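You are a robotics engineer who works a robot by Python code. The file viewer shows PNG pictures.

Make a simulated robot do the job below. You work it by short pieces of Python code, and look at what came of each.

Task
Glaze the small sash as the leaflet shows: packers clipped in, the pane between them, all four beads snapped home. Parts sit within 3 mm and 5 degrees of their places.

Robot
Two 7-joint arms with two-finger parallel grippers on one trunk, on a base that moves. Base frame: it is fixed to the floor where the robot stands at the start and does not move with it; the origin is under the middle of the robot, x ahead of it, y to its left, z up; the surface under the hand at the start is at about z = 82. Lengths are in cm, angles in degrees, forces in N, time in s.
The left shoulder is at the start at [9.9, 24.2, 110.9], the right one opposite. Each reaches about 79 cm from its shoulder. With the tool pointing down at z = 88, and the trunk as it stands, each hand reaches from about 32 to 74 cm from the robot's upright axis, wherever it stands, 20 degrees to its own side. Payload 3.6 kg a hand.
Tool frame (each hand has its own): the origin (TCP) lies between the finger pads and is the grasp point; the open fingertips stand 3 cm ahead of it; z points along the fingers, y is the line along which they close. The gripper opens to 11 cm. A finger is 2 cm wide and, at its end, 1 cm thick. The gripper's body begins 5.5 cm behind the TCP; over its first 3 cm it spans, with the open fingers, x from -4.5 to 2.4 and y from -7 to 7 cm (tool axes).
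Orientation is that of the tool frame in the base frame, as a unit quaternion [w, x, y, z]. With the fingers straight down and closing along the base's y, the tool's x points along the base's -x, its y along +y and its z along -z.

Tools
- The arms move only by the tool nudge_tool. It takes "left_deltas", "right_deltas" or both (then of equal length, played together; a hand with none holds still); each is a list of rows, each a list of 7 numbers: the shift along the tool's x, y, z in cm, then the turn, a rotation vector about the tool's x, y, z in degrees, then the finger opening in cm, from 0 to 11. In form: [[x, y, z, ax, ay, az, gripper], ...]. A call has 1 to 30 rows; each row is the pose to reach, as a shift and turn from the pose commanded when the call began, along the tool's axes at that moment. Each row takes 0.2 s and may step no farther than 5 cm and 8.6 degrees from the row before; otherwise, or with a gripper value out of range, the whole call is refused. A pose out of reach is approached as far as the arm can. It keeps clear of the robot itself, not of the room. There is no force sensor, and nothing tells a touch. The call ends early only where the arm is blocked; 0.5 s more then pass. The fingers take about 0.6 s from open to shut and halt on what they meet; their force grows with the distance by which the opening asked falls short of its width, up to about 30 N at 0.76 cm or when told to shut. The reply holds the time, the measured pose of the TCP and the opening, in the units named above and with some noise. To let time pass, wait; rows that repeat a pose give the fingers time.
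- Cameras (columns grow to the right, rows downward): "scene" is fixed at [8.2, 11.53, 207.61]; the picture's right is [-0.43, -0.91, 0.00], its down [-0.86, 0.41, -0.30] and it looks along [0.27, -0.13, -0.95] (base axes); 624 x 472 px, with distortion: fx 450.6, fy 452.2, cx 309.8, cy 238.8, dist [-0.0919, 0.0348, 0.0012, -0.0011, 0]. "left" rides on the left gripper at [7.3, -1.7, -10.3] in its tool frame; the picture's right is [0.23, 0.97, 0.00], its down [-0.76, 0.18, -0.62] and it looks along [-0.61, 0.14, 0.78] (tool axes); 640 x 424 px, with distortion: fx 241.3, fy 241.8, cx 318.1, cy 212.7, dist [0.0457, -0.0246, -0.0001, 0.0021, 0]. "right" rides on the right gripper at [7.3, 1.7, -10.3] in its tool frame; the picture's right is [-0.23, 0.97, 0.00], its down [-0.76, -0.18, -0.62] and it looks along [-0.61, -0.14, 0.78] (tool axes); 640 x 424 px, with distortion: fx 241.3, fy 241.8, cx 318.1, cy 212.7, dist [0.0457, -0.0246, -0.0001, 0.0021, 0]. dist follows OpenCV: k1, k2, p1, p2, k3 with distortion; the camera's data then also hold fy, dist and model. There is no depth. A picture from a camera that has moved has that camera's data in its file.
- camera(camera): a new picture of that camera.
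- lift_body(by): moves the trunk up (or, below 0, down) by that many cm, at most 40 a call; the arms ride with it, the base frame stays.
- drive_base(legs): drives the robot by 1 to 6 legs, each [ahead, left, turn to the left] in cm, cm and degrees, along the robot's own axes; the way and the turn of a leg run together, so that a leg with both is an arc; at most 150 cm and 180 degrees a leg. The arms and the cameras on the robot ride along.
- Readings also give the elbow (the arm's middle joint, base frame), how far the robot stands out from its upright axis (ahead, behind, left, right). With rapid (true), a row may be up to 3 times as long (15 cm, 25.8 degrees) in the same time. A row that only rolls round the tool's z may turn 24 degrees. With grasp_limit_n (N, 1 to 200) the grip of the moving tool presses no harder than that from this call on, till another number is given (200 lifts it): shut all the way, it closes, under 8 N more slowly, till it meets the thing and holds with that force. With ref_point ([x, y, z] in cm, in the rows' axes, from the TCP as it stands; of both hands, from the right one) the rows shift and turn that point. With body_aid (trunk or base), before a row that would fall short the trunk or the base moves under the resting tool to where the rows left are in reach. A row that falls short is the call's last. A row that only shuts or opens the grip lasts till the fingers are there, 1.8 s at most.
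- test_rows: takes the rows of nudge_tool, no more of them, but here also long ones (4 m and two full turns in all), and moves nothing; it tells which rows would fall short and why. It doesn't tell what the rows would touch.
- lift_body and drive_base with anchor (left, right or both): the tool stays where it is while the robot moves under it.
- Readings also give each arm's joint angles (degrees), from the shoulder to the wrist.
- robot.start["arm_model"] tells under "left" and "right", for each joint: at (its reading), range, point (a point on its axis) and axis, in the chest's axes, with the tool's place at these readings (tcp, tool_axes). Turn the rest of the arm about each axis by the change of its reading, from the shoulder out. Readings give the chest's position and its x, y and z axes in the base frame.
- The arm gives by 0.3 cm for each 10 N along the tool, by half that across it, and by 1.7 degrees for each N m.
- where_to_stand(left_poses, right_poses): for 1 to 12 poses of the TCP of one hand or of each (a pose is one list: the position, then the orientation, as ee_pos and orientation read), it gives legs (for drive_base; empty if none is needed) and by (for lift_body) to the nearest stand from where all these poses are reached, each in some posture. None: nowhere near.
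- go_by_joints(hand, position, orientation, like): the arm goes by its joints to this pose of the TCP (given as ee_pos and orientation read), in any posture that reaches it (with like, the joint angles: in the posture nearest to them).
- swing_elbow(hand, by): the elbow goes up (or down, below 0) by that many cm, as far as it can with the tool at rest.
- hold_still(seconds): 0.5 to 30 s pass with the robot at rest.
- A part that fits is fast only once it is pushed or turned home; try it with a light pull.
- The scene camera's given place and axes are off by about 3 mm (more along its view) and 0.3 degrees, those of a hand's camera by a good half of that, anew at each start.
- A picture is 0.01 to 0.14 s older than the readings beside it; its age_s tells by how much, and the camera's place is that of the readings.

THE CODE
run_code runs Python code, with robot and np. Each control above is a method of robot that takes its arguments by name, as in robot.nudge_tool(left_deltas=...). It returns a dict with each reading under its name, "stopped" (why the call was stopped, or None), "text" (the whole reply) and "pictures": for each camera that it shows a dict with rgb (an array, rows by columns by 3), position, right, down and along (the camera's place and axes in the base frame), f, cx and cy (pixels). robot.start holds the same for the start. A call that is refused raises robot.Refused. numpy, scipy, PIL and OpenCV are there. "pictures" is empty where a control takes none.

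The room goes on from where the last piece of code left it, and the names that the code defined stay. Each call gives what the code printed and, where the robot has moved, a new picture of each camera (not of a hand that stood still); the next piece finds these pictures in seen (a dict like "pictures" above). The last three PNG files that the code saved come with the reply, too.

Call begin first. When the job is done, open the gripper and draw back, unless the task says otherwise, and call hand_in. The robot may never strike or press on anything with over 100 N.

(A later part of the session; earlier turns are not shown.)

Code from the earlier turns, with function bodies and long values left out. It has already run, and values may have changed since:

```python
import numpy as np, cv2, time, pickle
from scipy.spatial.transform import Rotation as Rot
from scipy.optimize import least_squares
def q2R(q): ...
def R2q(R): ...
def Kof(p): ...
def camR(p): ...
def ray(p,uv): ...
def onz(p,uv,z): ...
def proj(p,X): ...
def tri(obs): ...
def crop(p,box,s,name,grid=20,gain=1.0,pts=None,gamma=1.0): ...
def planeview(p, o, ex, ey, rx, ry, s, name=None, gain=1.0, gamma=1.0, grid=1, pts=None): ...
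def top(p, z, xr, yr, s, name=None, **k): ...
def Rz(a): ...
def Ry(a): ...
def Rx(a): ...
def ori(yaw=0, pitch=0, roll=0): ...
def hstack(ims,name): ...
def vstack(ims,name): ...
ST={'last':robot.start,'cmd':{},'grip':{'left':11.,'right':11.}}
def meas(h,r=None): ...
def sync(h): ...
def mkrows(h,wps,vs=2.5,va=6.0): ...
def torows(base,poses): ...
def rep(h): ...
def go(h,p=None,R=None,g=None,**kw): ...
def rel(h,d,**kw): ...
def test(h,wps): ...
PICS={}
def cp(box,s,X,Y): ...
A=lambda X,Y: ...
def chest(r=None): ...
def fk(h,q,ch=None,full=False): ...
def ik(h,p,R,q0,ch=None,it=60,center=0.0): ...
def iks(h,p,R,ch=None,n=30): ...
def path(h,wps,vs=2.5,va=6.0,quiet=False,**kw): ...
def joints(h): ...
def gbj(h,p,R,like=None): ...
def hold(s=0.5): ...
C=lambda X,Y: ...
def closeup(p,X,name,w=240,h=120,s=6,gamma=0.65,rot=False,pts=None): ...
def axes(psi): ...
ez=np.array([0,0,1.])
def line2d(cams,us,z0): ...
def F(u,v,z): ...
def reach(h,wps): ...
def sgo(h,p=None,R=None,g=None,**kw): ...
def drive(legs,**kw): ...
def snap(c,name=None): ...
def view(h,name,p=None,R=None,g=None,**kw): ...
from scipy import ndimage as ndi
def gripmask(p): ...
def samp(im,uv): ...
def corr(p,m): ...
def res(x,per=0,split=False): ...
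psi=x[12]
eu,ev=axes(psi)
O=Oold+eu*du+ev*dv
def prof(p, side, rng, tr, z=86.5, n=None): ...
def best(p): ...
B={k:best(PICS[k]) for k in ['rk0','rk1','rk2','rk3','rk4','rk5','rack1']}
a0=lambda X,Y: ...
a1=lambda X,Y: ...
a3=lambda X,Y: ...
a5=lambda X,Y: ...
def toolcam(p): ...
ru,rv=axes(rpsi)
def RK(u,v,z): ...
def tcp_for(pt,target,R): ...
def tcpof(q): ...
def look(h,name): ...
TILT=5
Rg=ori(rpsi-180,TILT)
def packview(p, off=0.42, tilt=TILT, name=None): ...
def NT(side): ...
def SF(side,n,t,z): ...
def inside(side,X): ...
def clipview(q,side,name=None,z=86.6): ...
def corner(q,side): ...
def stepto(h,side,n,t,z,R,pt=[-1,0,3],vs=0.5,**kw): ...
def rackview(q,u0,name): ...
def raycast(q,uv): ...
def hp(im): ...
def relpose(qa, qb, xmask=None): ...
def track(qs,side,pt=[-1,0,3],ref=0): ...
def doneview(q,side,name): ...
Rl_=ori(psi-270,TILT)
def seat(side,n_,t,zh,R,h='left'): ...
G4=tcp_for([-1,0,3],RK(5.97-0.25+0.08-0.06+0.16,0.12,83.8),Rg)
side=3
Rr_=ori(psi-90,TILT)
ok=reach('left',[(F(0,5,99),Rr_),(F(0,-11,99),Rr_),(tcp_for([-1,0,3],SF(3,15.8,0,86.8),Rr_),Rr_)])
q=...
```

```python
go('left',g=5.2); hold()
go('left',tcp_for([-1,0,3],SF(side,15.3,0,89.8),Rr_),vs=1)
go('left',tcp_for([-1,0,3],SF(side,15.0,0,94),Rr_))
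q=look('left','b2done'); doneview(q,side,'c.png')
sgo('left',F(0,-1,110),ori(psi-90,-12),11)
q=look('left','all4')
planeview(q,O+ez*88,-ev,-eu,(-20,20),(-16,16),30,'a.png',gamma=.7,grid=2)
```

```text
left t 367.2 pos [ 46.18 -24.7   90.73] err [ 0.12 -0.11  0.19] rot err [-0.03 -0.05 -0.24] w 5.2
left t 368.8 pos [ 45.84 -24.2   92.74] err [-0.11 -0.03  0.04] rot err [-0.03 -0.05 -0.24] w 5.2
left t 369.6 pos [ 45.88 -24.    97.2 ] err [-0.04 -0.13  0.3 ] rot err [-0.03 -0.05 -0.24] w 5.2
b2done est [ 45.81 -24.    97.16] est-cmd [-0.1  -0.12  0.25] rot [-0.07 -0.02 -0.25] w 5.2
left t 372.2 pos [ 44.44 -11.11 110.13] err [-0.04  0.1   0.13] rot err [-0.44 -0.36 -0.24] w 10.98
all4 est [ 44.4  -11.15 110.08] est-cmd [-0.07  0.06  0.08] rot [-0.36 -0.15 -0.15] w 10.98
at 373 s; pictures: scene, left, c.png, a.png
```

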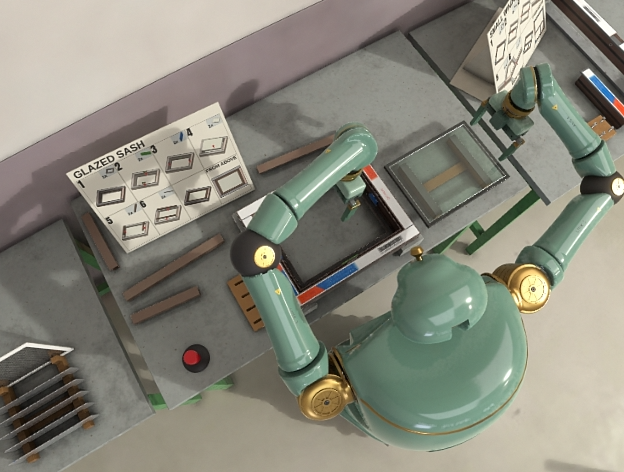

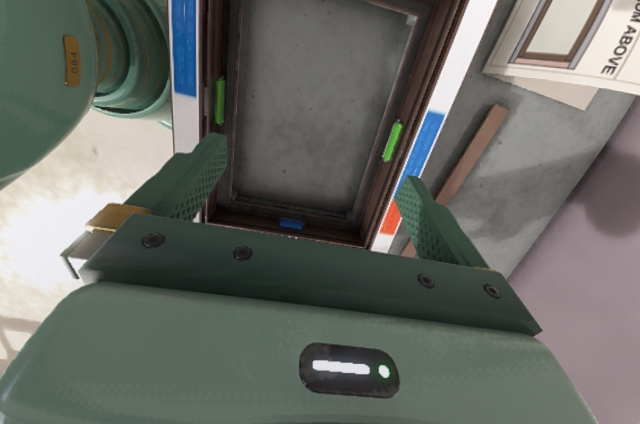

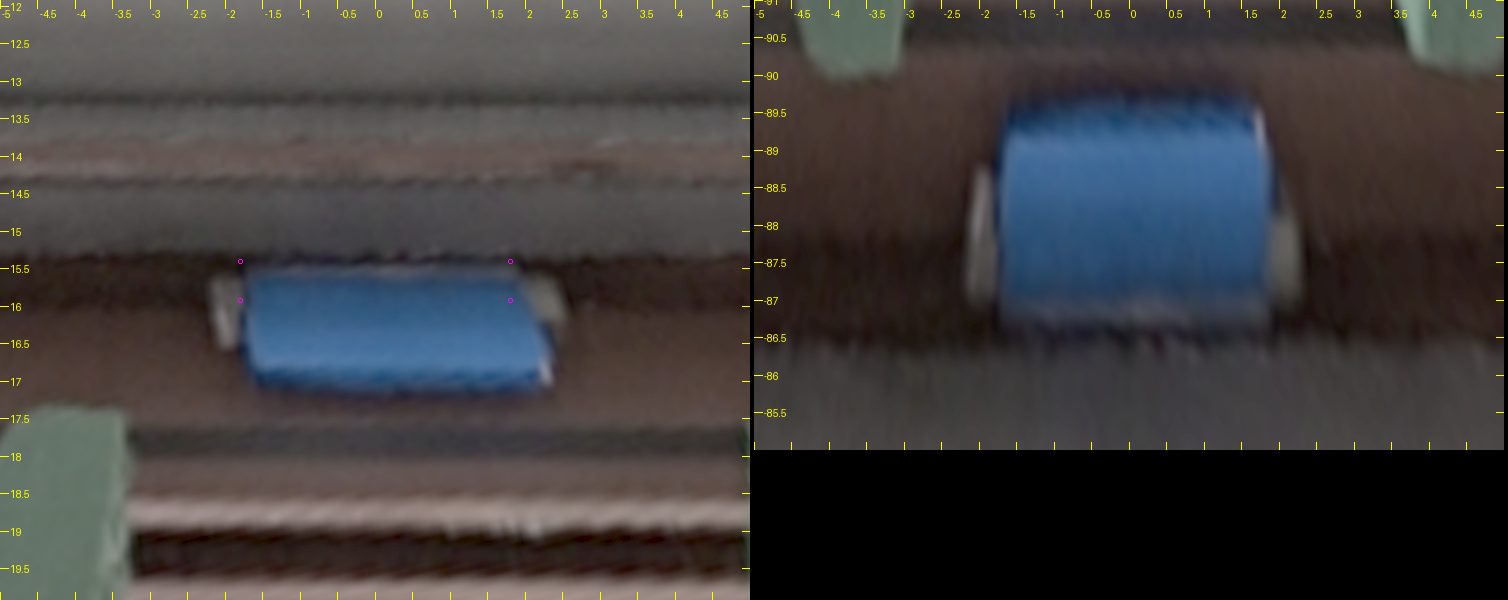

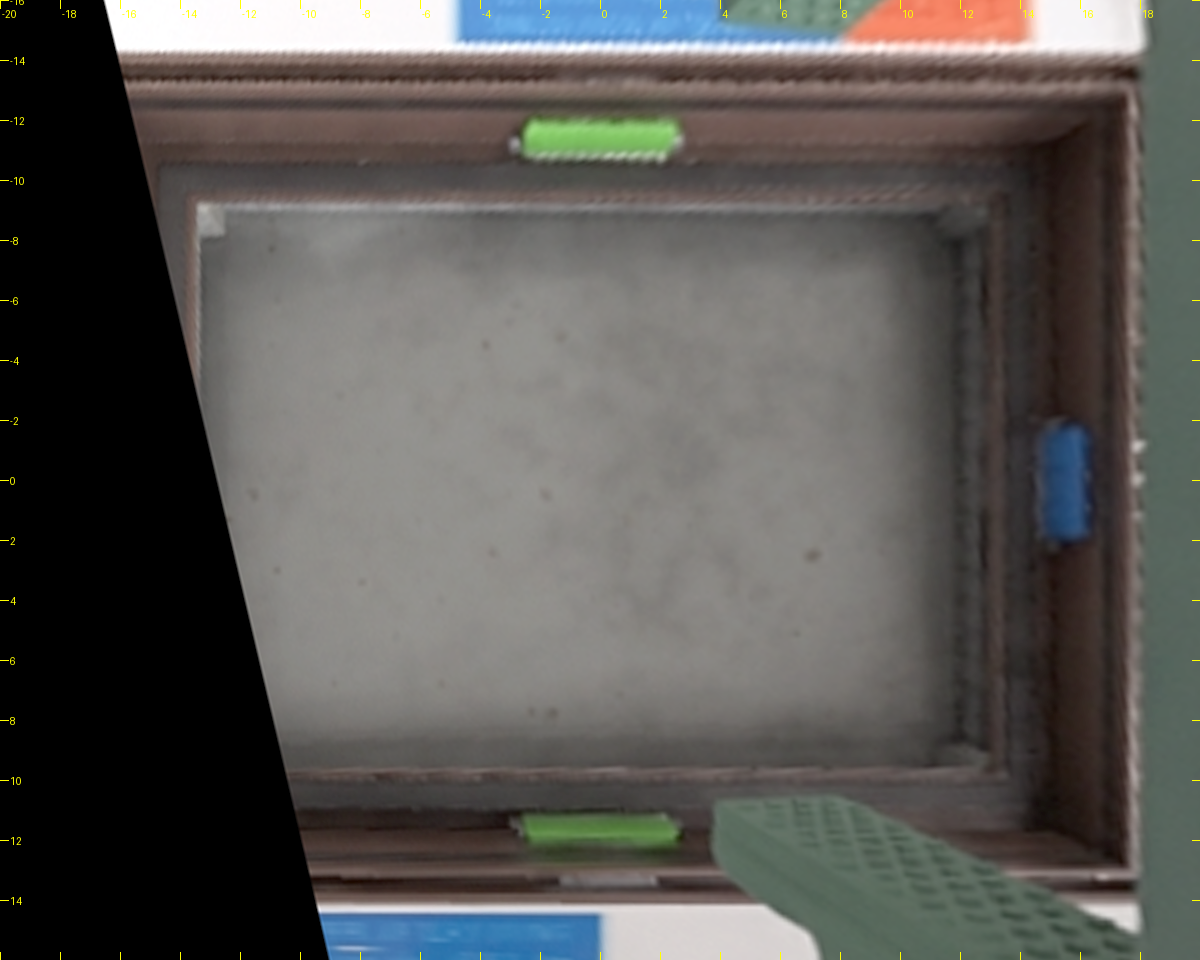

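```python
sgo('left',[40,15,106],ori(psi-90,0))
sync('right')
ps=snap('scene','sc3')
for nm,pos,R in [('pnA',[44,-46,106],ori(psi-270,0)),('pnB',[42,-52,106],ori(psi-180,0)),('pnC',[44,-56,106],ori(psi-90,0))]:
    view('right',nm,pos,R,va=8); B[nm]=best(PICS[nm])
ims=[top(B[k],87.5,(28,62),(-72,-30),18,None,grid=2,gamma=.8) for k in('pnA','pnB','pnC')]+[top(ps,87.5,(28,62),(-72,-30),18,None,grid=2)]
vstack([hstack(ims[:2],'a.png'),hstack(ims[2:],'a.png')],'a.png')
```

```text
left t 375.4 pos [ 39.78  14.81 105.92] err [-0.22 -0.19 -0.08] rot err [-0.16 -0.01 -0.16] w 10.98
right t 377.3 pos [ 43.98 -45.97 105.85] err [-0.02  0.03 -0.15] rot err [ 0.09 -0.08  0.09] w 10.99
   cam in tool [  7.18   1.72 -10.32] [ 0.08  0.1  -0.08] q [ 113.7   61.9  -80.1  106.9 -130.4  137.    78.7]
right t 380.5 pos [ 42.1  -51.86 105.77] err [ 0.1   0.14 -0.23] rot err [0.22 0.13 0.05] w 10.99
   cam in tool [  7.15   1.6  -10.46] [0.13 0.15 0.02] q [ 125.9   71.1  -94.2  107.  -125.6  132.6  -17.9]
right t 383.9 pos [ 44.08 -56.02 105.94] err [ 0.08 -0.02 -0.06] rot err [ 0.25 -0.07 -0.16] w 10.99
   cam in tool [  7.44   1.71 -10.36] [ 0.03 -0.08  0.03] q [ 133.7   70.8 -105.3   98.3 -123.8  128.7 -115. ]
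at 384 s; pictures: scene, right, left, a.png
```

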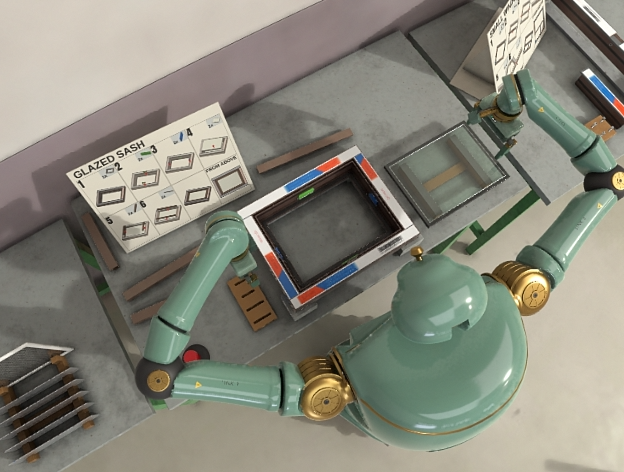

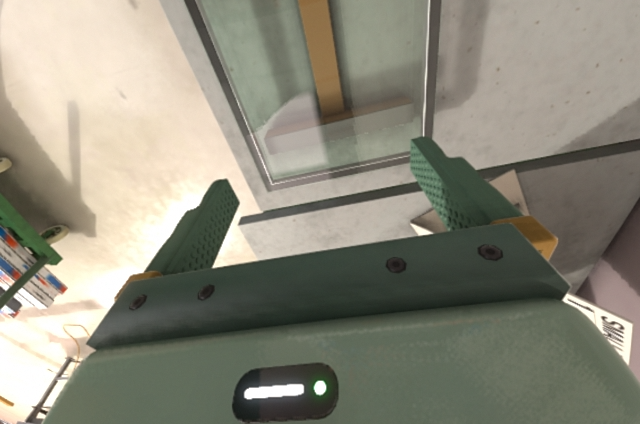

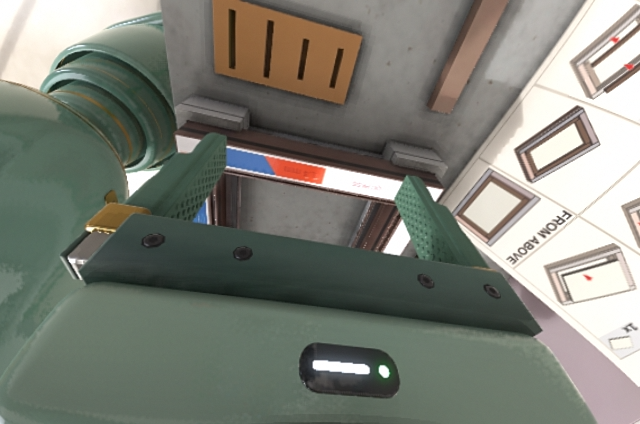

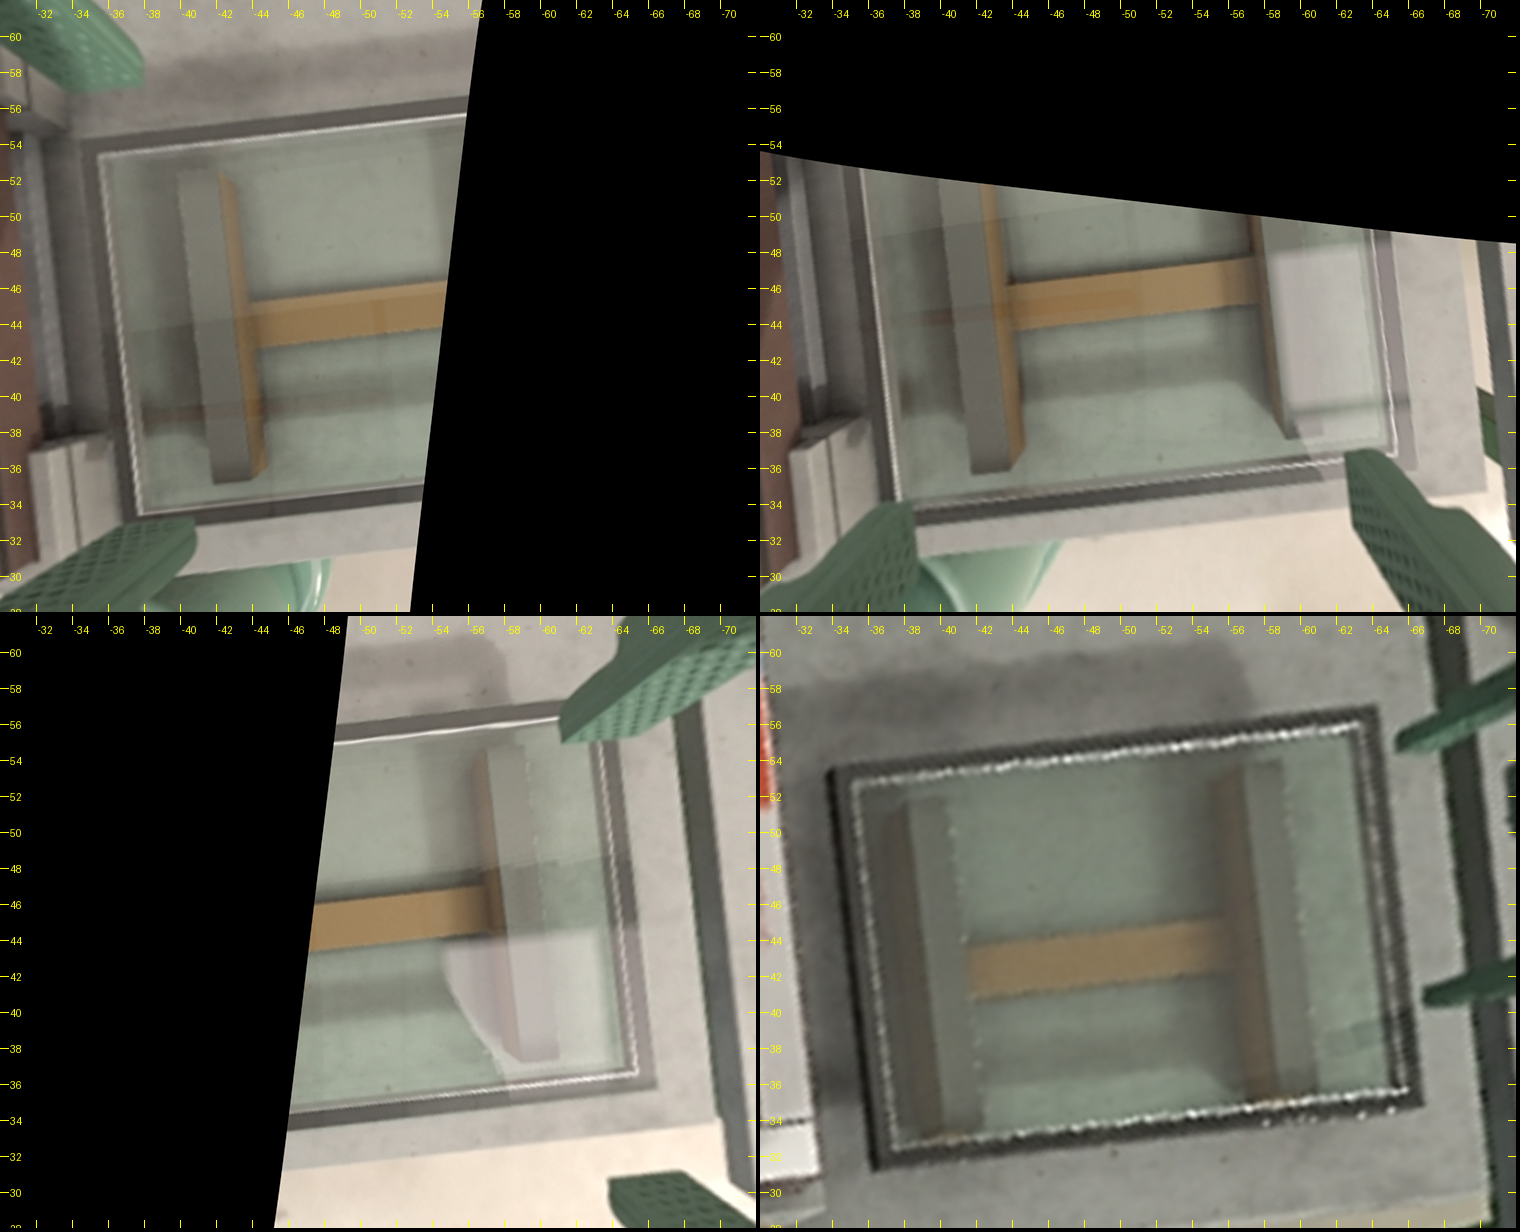

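```python
for nm,pos,R in [('pnD',[44,-46,108],ori(psi-90,0)),('pnE',[43,-36,100],ori(psi-90,15)),('pnF',[40,-32,96.5],ori(psi-90,40)),('pnG',[42,-46,106],ori(psi-45,0))]:
    view('right',nm,pos,R,va=8); B[nm]=best(PICS[nm])
B['rD']=best(PICS['rD'])
PC=np.array([44.9,-50.3,0]);ppsi=6.5
def edgepts(q,Pfun,ts,inner_dark=True,rng=0.7,minpx=5):
    # Pfun(t,s): 3D point at offset s (outward) ; finds dark->light step going outward
    im=q['rgb'].astype(float);G=ndi.spline_filter(im@np.array([.3,.59,.11]));m=gripmask(q) if q['cam']!='scene' else np.zeros(im.shape[:2]);out=[]
    s=np.linspace(-rng,rng,71)
    for t in ts:
        uv=proj(q,np.array([Pfun(t,a) for a in s]))
        if uv.min()<3 or uv[:,0].max()>im.shape[1]-4 or uv[:,1].max()>im.shape[0]-4: continue
        if m[uv[:,1].astype(int),uv[:,0].astype(int)].any(): continue
        if np.linalg.norm(uv[0]-uv[-1])<minpx*2*rng: continue
        g=samp(G,uv);dg=np.gradient(g)*(1 if inner_dark else -1);i=np.argmax(dg)
        if i<6 or i>64 or abs(g[i+6]-g[i-6])<8: continue
        w=np.clip(dg[i-6:i+7]-0.5*dg[i],0,None); ii=(w*np.arange(i-6,i+7)).sum()/w.sum()
        out.append([np.interp(ii,np.arange(71),uv[:,j]) for j in(0,1)])
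    return np.array(out).reshape(-1,2)
def fitpane(qs,c,yaw,z,a=11.2,b=15.2,fix=(),rng=0.6,sides=(0,1,2,3)):
    x=np.array([c[0],c[1],yaw,z,a,b],float)
    for it in range(2):
        obs=[];u_,v_=axes(x[2]);C=np.array([x[0],x[1],0])
        for qi,q in enumerate(qs):
            for sd in sides:
                N=[u_,v_,-u_,-v_][sd];T=np.cross(ez,N);h=x[4+sd%2];L=x[5-sd%2]
                if (q['position']-C)@N>h-1: continue
                pts=edgepts(q,lambda t,s:C+N*(h+s)+T*t+ez*x[3],np.arange(-L+1.2,L-1.1,0.7),rng=rng)
                if len(pts)>3: obs.append((qi,sd,pts))
        free=[i for i in range(6) if i not in fix]
        def f(y,split=False):
            xx=x.copy();xx[free]=y;u_,v_=axes(xx[2]);C=np.array([xx[0],xx[1],0]);o=[]
            for qi,sd,pts in obs:
                N=[u_,v_,-u_,-v_][sd];o.append((onz(qs[qi],pts,xx[3])-C)@N-xx[4+sd%2])
            return o if split else np.concatenate(o)
        s=least_squares(f,x[free],loss='soft_l1',f_scale=0.04);x[free]=s.x;rng=min(rng,0.45)
    print('fit',x);print([(o[0],o[1],len(r),round(float(np.median(r)),2)) for o,r in zip(obs,f(s.x,True))])
    return x
PX=fitpane([B[k] for k in ['pnA','pnB','pnC','pnD','pnE','pnF','pnG','rD']],PC,6.5,87.8)
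pu,pv=axes(PX[2]);PC=np.array([PX[0],PX[1],0])
ims=[planeview(B[k],PC+pv*PX[5],pu,-ez,(-13,13),(-90,-82),56,None,grid=1,gamma=.8) for k in('pnE','pnF')]
vstack(ims,'a.png')
```

```text
right t 385.9 pos [ 44.   -46.1  107.89] err [ 0.   -0.1  -0.11] rot err [ 0.01 -0.16  0.16] w 10.99
   cam in tool [  7.31   1.48 -10.24] [ 0.07 -0.07 -0.16] q [ 132.7   61.1 -101.   105.3 -116.5  126.5  -97. ]
right t 388.1 pos [ 43.01 -36.1   99.76] err [ 0.01 -0.1  -0.24] rot err [-0.04 -0.2   0.08] w 10.99
   cam in tool [  7.33   1.68 -10.44] [ 0.08 -0.04 -0.07] q [ 122.3   43.3 -102.2  115.5 -125.4  122.6  -69.2]
right t 389.8 pos [ 40.08 -32.04  96.46] err [ 0.08 -0.04 -0.04] rot err [-0.09 -0.34  0.19] w 10.99
   cam in tool [  7.4    1.72 -10.25] [ 0.26  0.08 -0.01] q [ 124.1   20.5 -115.2  115.9 -133.7  134.5  -58. ]
right t 392.4 pos [ 42.15 -45.84 106.03] err [0.15 0.16 0.03] rot err [ 0.29 -0.22  0.23] w 10.99
   cam in tool [  7.4    1.61 -10.18] [ 0.16 -0.02  0.03] q [ 139.3   63.3 -111.   111.2 -110.1  117.7 -135.5]
fit [ 44.99 -50.43   6.47  86.81  11.33  15.33]
[(0, 0, 30, -0.01), (0, 1, 24, 0.0), (0, 2, 17, -0.0), (1, 1, 23, 0.0), (1, 2, 33, -0.07), (1, 3, 18, -0.05), (2, 0, 17, 0.04), (2, 2, 28, 0.02), (2, 3, 26, 0.03), (3, 0, 19, 0.03), (3, 2, 41, -0.07), (4, 0, 18, 0.02), (4, 2, 32, -0.01), (5, 0, 18, -0.04), (5, 2, 33, 0.13), (6, 0, 30, -0.02), (6, 1, 16, -0.02), (6, 2, 32, 0.02), (7, 0, 20, 0.0), (7, 2, 41, 0.02)]
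at 392 s; pictures: scene, right, a.png
```

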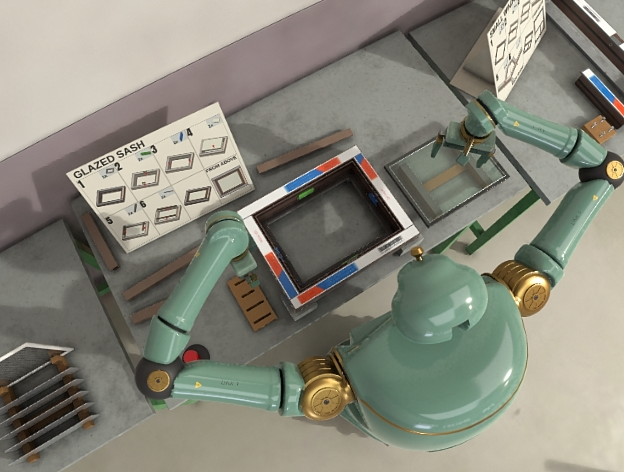

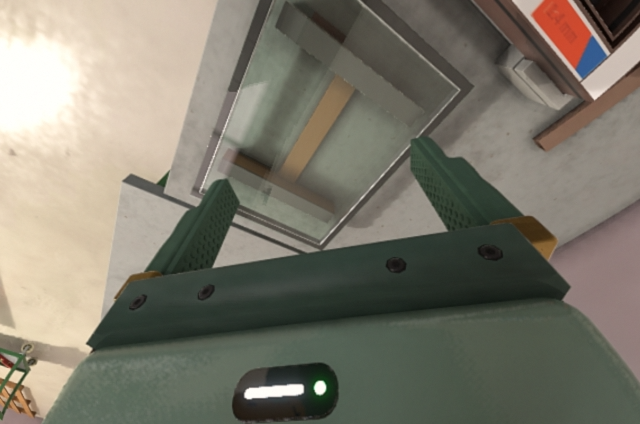

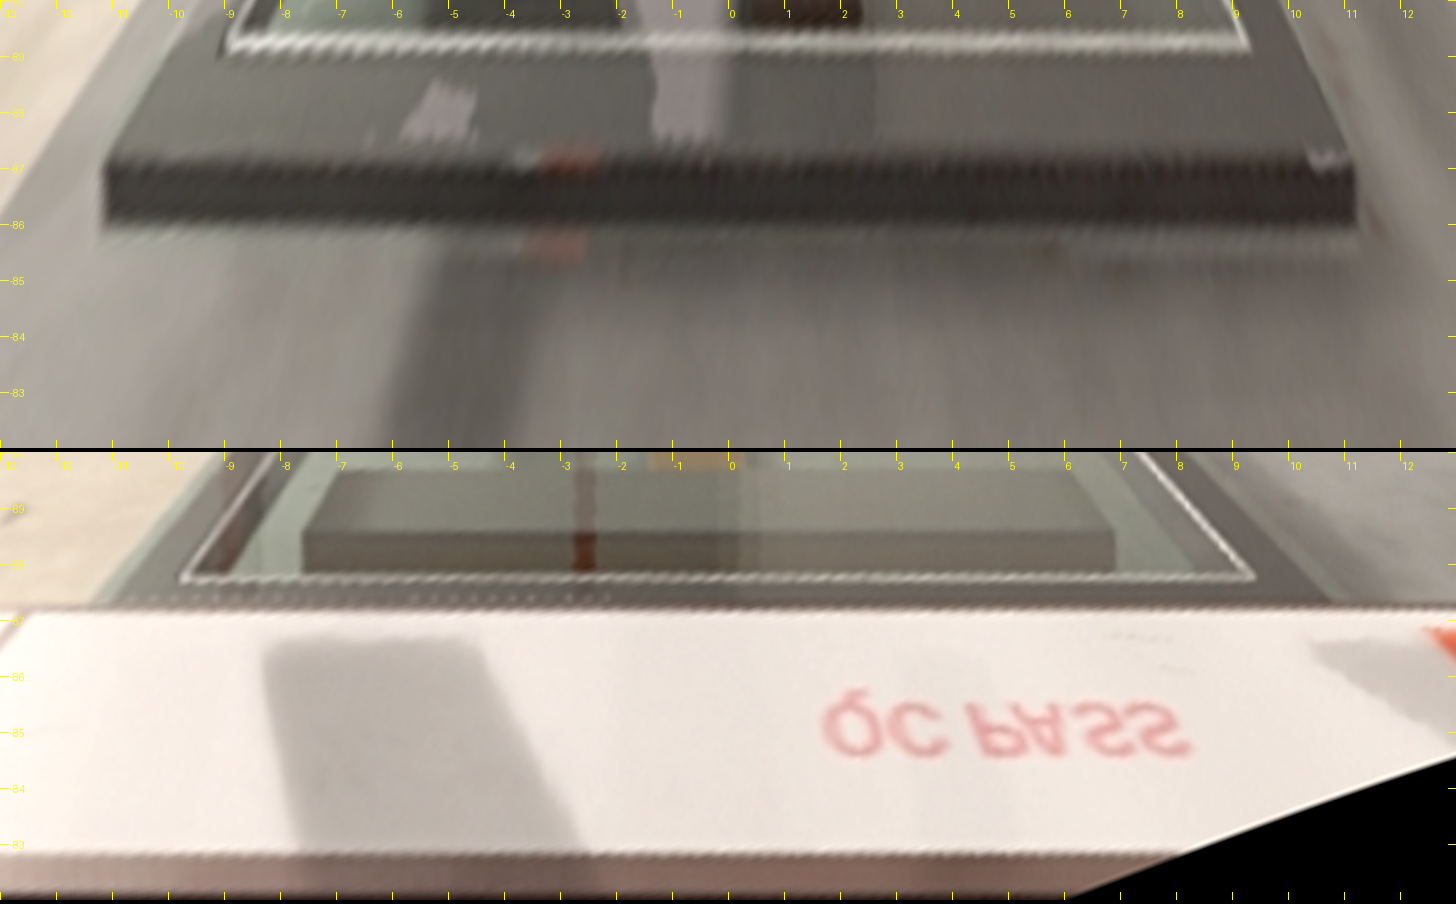

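```python
print(meas('right')[0])
sgo('right',[34,-46,108],ori(psi-90,0))
for yaw in (0,-90,-180):
    print(yaw,reach('left',[([30,30,104],ori(yaw/2-45,0)),([26,36.5,102],ori(yaw,0)),([26,36.5,90],ori(yaw,0))]))
obs=[(B['rk2'],(591,121)),(best(PICS['fg7']),(58,65))]
print(tri(obs))
ims=[crop(PICS['rk2'],(480,40,640,170),4,None),crop(PICS['rk5'],(0,0,130,130),4,None),crop(PICS['b2a'],(0,180,130,310),4,None)];hstack(ims,'a.png')
```

```text
[ 42.15 -45.84 106.03]
right t 394.4 pos [ 34.1  -45.9  107.93] err [ 0.1   0.1  -0.07] rot err [-0.05 -0.57 -0.16] w 10.99
0 True
-90 True
-180 True
(array([26.93, 37.71, 87.31]), [array([3.3, 0.5]), array([ 3., -1.])])
at 394 s; pictures: scene, right, a.png
```

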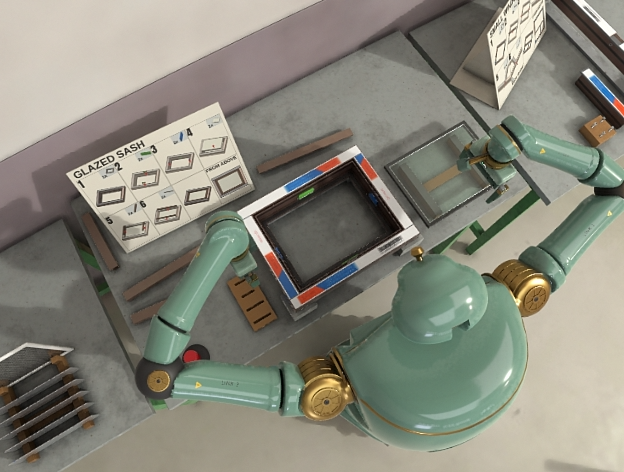

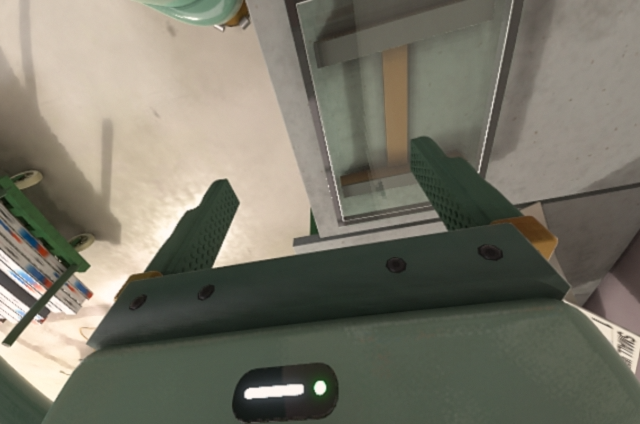

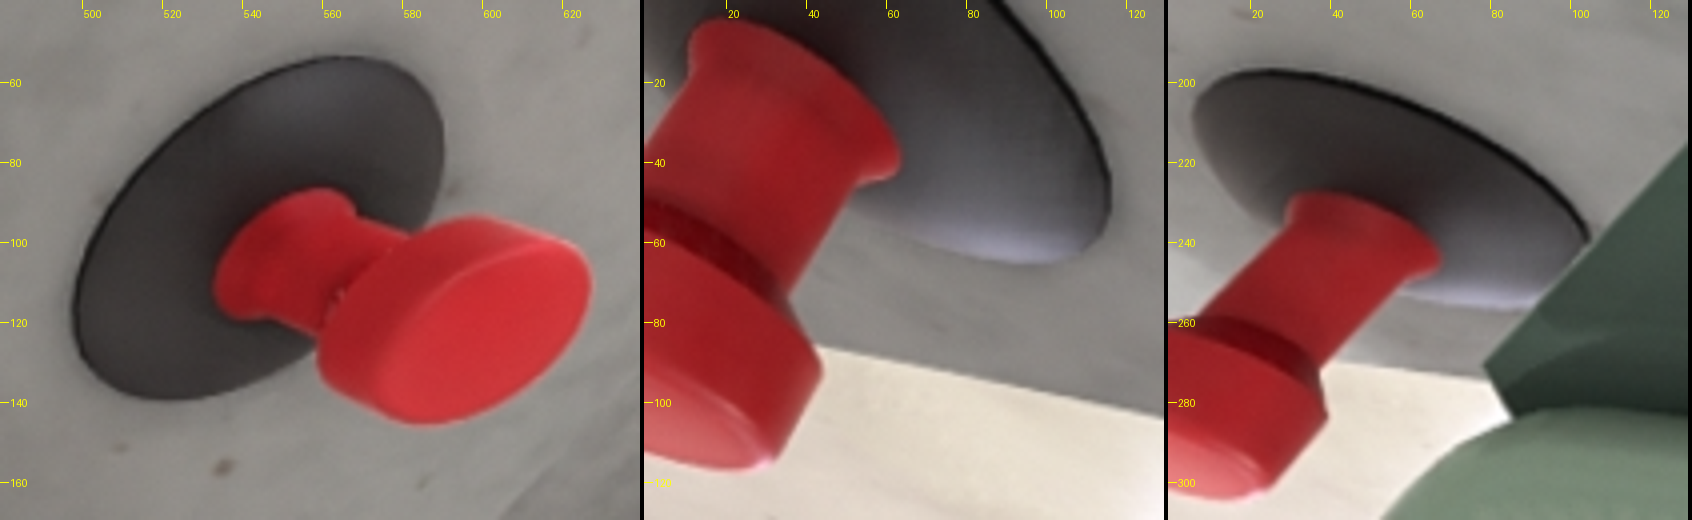

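```python
view('left','cupA',[26.3,34,100],ori(-90,0)); 
view('left','cupB',[24,37,100],ori(-180,0),va=8)
view('left','cupC',[26.5,37,94],ori(-180,35))
for k in('cupA','cupB','cupC'): B[k]=best(PICS[k])
ims=[top(B[k],z,(21,32),(32,43),45,None,grid=1,gamma=.8) for z in (82.15,88) for k in('cupA','cupB','cupC')]
vstack([hstack(ims[:3],'a.png'),hstack(ims[3:],'a.png')],'a.png')
planeview(B['cupC'],[26.3,0,0],[0,1,0],-ez,(32,43),(-92,-80),70,'b.png',grid=1,gamma=.8)
```

```text
left t 397.4 pos [26.17 34.03 99.8 ] err [-0.13  0.03 -0.2 ] rot err [-0.    0.    0.16] w 10.98
   cam in tool [  7.25  -1.51 -10.48] [ 0.17  0.   -0.03] q [ 131.2  109.   -97.9  128.5  152.8 -144.7  -11.1]
left t 400.8 pos [24.08 37.06 99.93] err [ 0.08  0.06 -0.07] rot err [-0.23 -0.   -0.11] w 10.98
   cam in tool [  7.19  -1.78 -10.3 ] [ 0.09 -0.03 -0.04] q [ 111.9  114.3  -82.   125.8  147.2 -134.6 -117.7]
left t 403.2 pos [26.48 37.08 93.98] err [-0.02  0.08 -0.02] rot err [-0.25 -0.2  -0.04] w 10.98
   cam in tool [  7.32  -1.67 -10.27] [0.21 0.04 0.05] q [  73.7   89.4  -70.6  104.3  164.8 -156.4  -96.1]
at 403 s; pictures: scene, left, a.png, b.png
```

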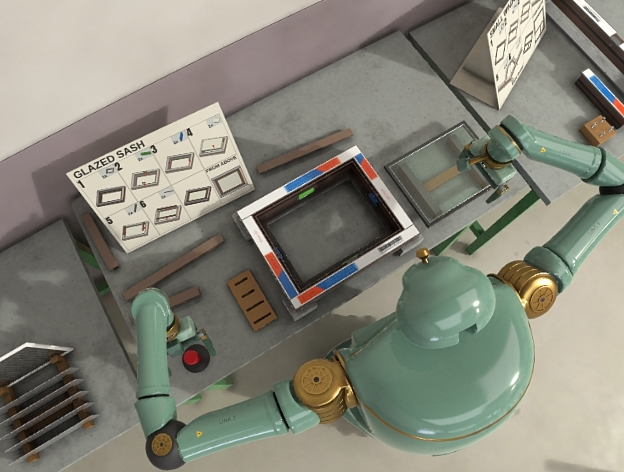

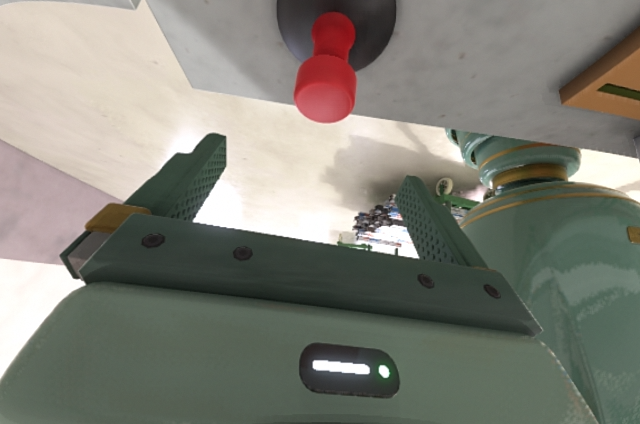

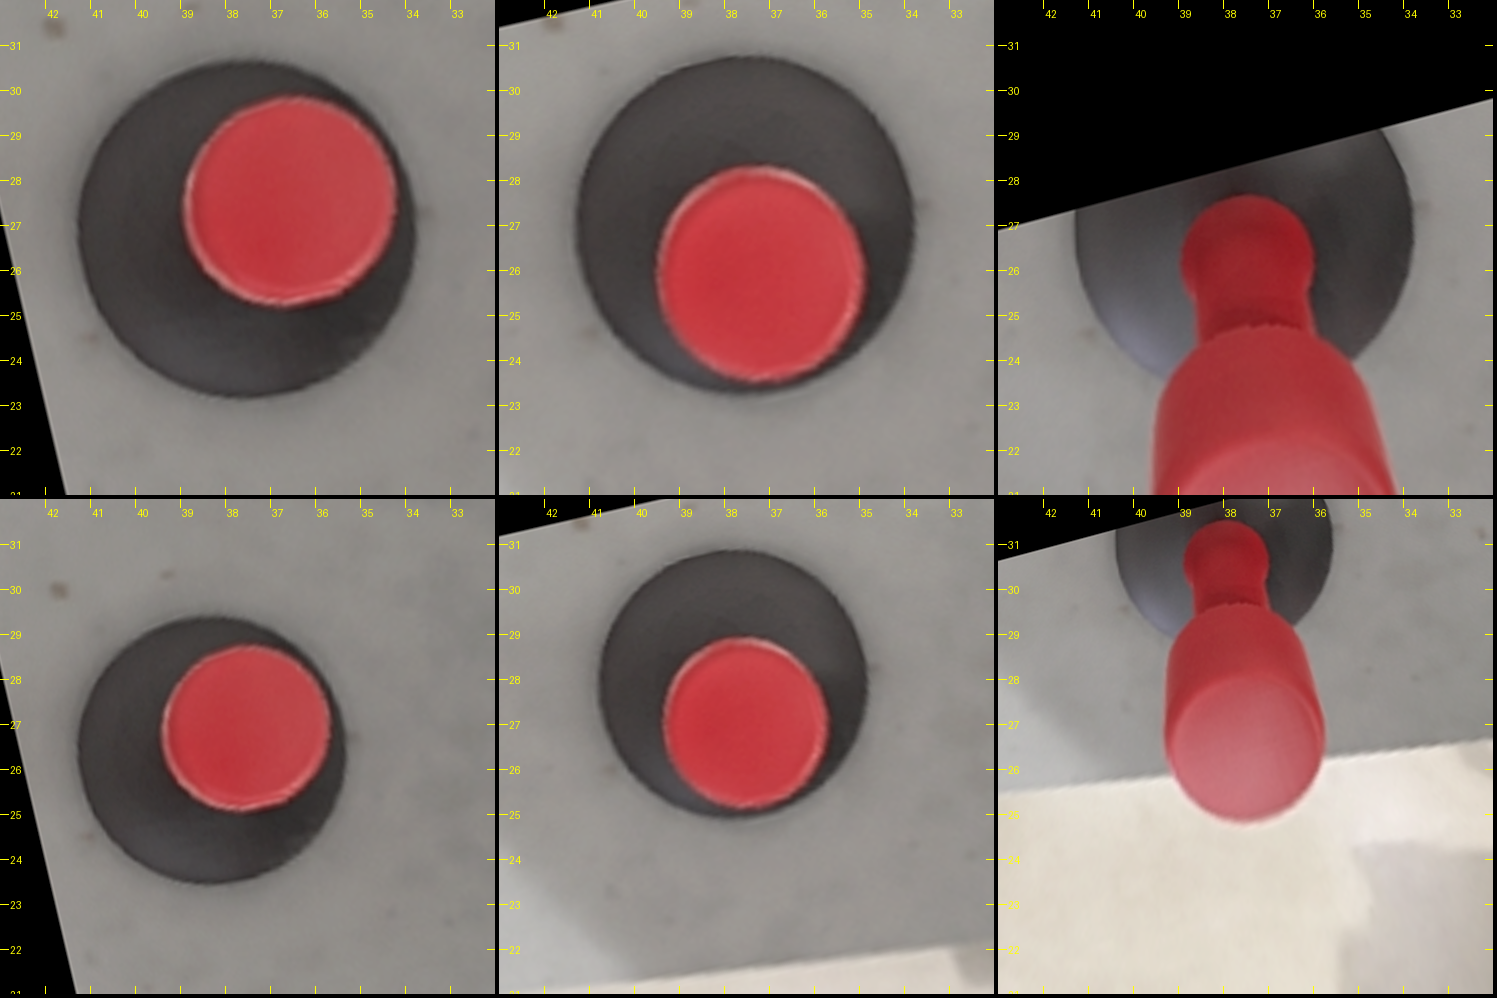

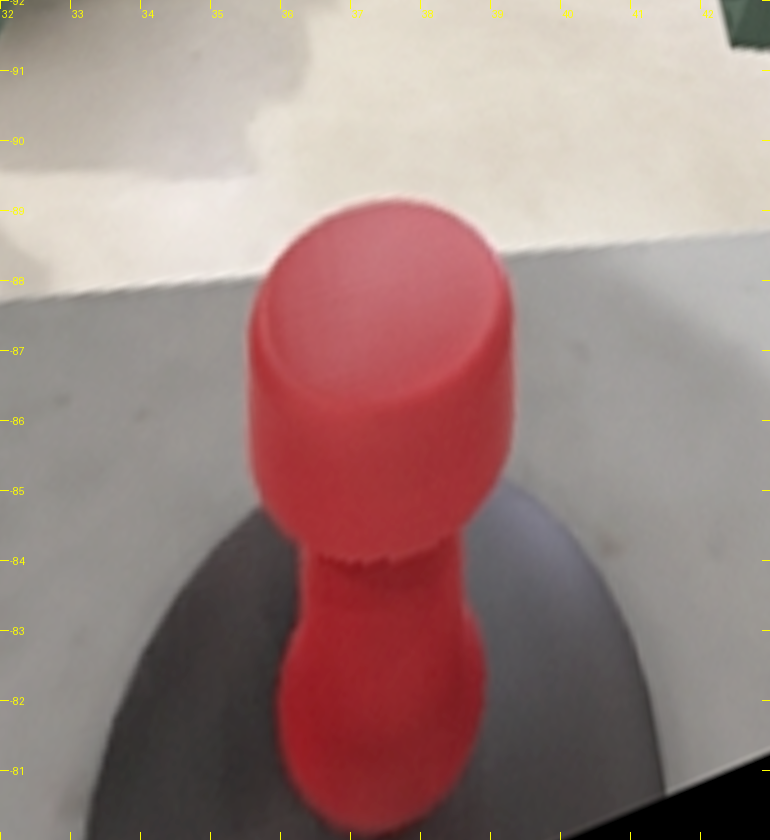

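```python
CUP=np.array([26.98,37.53,0]); Rc_=ori(psi-36,0)
sgo('left',[26.5,37,99],ori(-180,0))
sgo('left',CUP+ez*97,Rc_,7.0,va=8)
sgo('left',CUP+ez*88.4,Rc_,vs=1.5)
q=look('left','cupD'); print(joints('left'))
P,R=tcpof(q); 
a=planeview(q,P*[1,1,0]+ez*88.2,R[:,1]*[1,1,0],-R[:,0]*[1,1,0],(-5,5),(-4,4),70,'a.png',grid=.5)
```

```text
left t 405.0 pos [26.5  37.04 98.82] err [ 0.    0.04 -0.18] rot err [-0.23 -0.23  0.11] w 10.98
left t 409.8 pos [27.01 37.55 96.91] err [ 0.03  0.02 -0.09] rot err [-0.31 -0.27 -0.03] w 7.01
left t 411.3 pos [26.87 37.46 88.42] err [-0.11 -0.07  0.02] rot err [-0.31 -0.27 -0.03] w 7.01
cupD est [26.92 37.45 88.42] est-cmd [-0.06 -0.08  0.02] rot [-0.28 -0.36  0.01] w 7.01
[ 62.2 108.4 -74.4 120.2 111.3 -77.2   5.9]
at 412 s; pictures: scene, left, a.png
```

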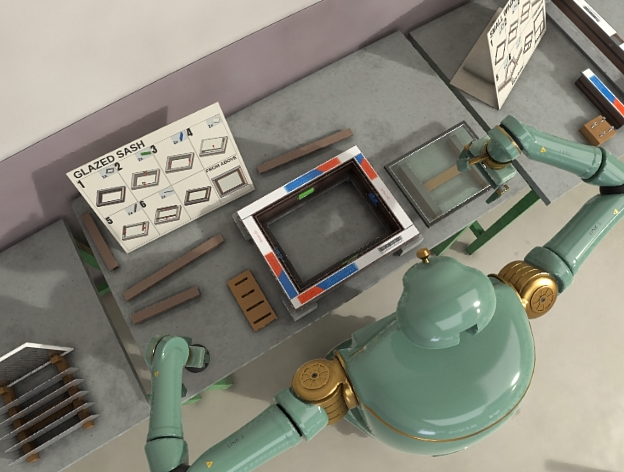

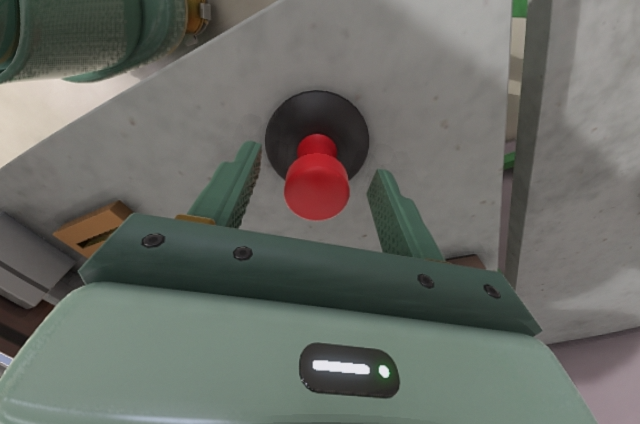

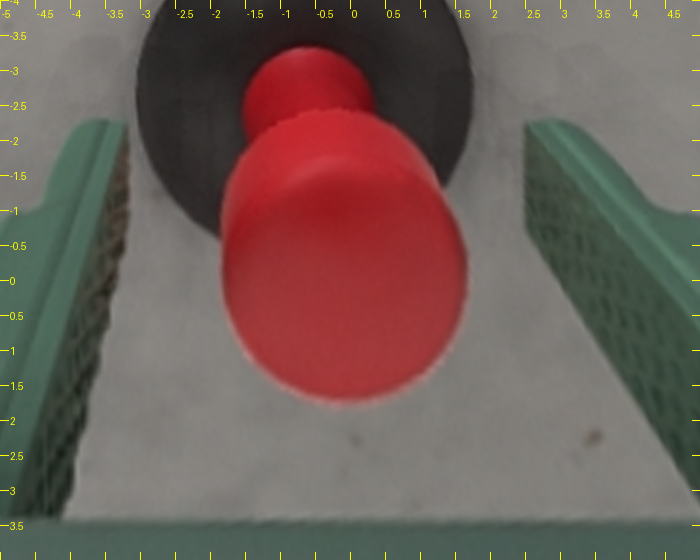

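```python
def trim(h,q=None):
    if q is None:
        hold(); q=best(snap(h))
    want=ST['cmd'][h]; ST['cmd'][h]=tcpof(q); go(h,want[0],want[1],quiet=True)
trim('left',B['cupD'])
go('left',CUP+ez*87.8,Rc_,vs=1)
go('left',g=4.2)
go('left',g=0,grasp_limit_n=200)
q=look('left','cupE')
rel('left',[0,0,0.3],vs=0.3); q=look('left','cupF')
rel('left',[0,0,0.7],vs=0.3); q=look('left','cupG')
hstack([crop(PICS[k],(230,70,410,240),4,None) for k in('cupE','cupG')],'a.png')
```

```text
left t 413.1 pos [27.06 37.7  87.72] err [ 0.08  0.17 -0.08] rot err [-0.19  0.17 -0.03] w 7.01
left t 413.6 pos [27.14 37.76 87.78] err [ 0.16  0.23 -0.02] rot err [-0.19  0.17 -0.03] w 4.21
left t 414.4 pos [26.96 37.4  87.69] err [-0.02 -0.13 -0.11] rot err [-0.36  0.45 -0.03] w 3.45
cupE est [26.99 37.43 87.74] est-cmd [ 0.01 -0.1  -0.06] rot [-0.44  0.46 -0.06] w 3.45
left t 415.3 pos [26.97 37.41 87.69] err [-0.01 -0.12 -0.41] rot err [-0.47  0.48 -0.03] w 3.45
cupF est [26.99 37.43 87.74] est-cmd [ 0.01 -0.1  -0.36] rot [-0.49  0.49 -0.06] w 3.45
left t 416.6 pos [26.98 37.43 87.71] err [ 0.   -0.1  -1.09] rot err [-0.55  0.62 -0.03] w 3.45
cupG est [27.03 37.48 87.77] est-cmd [ 0.05 -0.05 -1.03] rot [-0.6   0.61 -0.09] w 3.45
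at 417 s; pictures: scene, left, a.png
```

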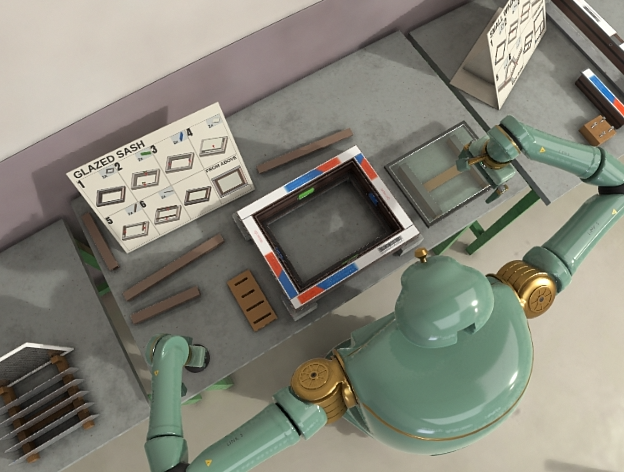

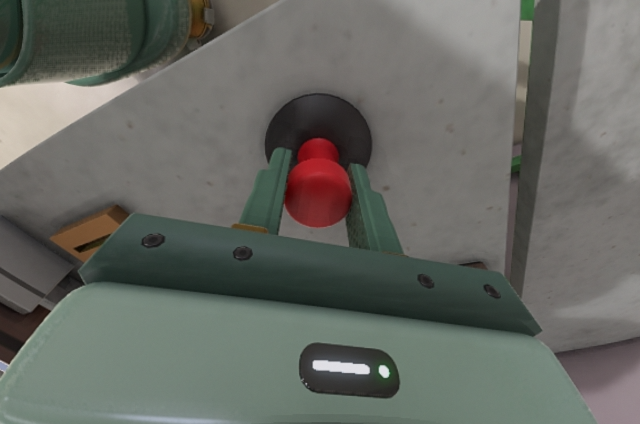

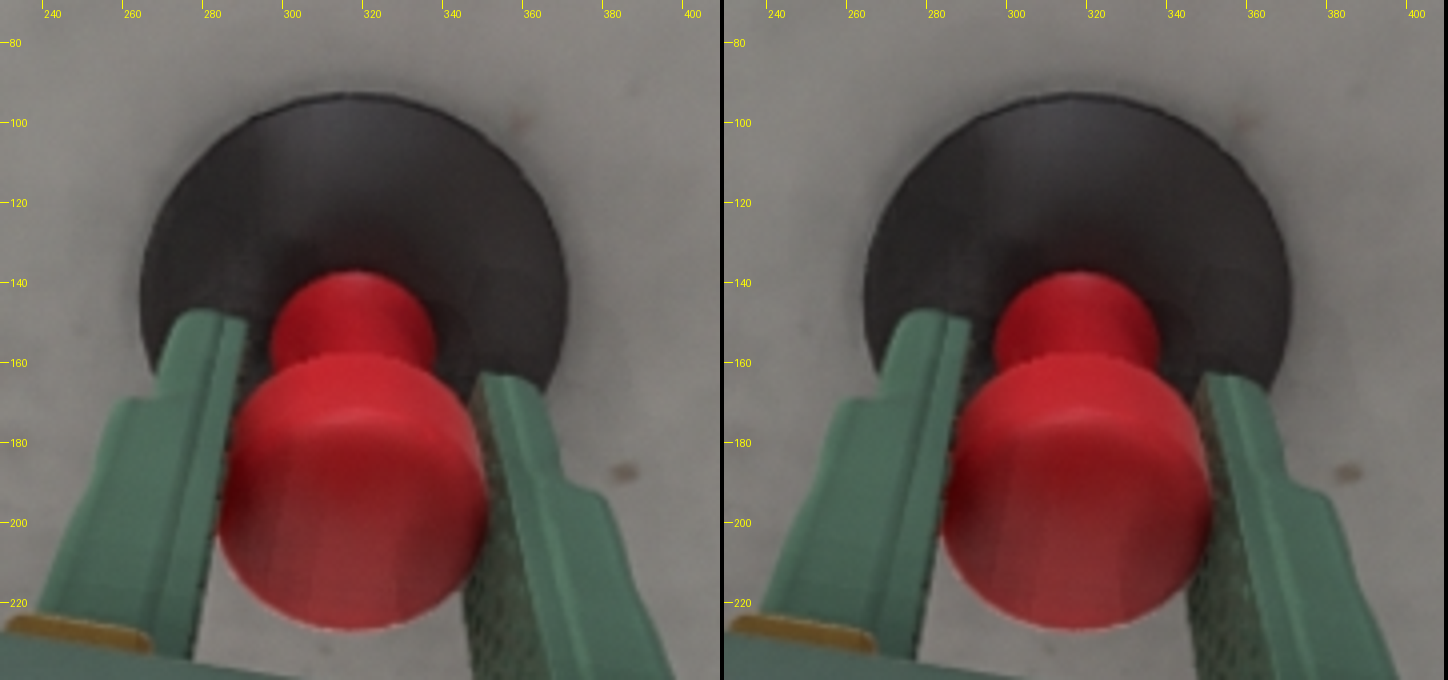

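```python
go('left',CUP+ez*87.78+np.array([0,-0.08,0]),Rc_,vs=0.5)
q0=look('left','cupH')
def tilted(P0,R0_,piv,axis,deg,up=0):
    Rm=Rot.from_rotvec(np.array(axis)*np.radians(deg)).as_matrix()
    return piv+Rm@(P0-piv)+ez*up,Rm@R0_
P0,R0c=ST['cmd']['left']
d=-Rc_[:,1]  # lean toward the tool's -y
piv=CUP+d*3.75+ez*82; ax=np.cross(ez,d)
for a in (1,2,3,4):
    P,R=tilted(P0,R0c,piv,ax,a,0.05); go('left',P,R,va=0.5,vs=.3,quiet=True); q=look('left','cupT%d'%a)
hstack([crop(PICS[k],(230,70,410,240),4,None) for k in('cupH','cupT4')],'a.png')
```

```text
left t 417.9 pos [26.95 37.4  87.68] err [-0.03 -0.05 -0.1 ] rot err [-0.13  0.39 -0.14] w 3.45
cupH est [26.92 37.49 87.69] est-cmd [-0.06  0.04 -0.09] rot [-0.21  0.41 -0.08] w 3.45
cupT1 est [26.92 37.35 87.78] est-cmd [-0.01 -0.01 -0.11] rot [-0.5   0.47 -0.12] w 3.45
cupT2 est [26.89 37.25 87.88] est-cmd [ 0.01 -0.02 -0.07] rot [-0.31  0.63 -0.11] w 3.45
cupT3 est [26.93 37.17 87.96] est-cmd [ 0.1  -0.01 -0.05] rot [-0.59  0.74 -0.12] w 3.45
cupT4 est [26.88 37.13 87.94] est-cmd [ 0.1   0.04 -0.13] rot [-0.38  0.4  -0.08] w 3.45
at 423 s; pictures: scene, left, a.png
```

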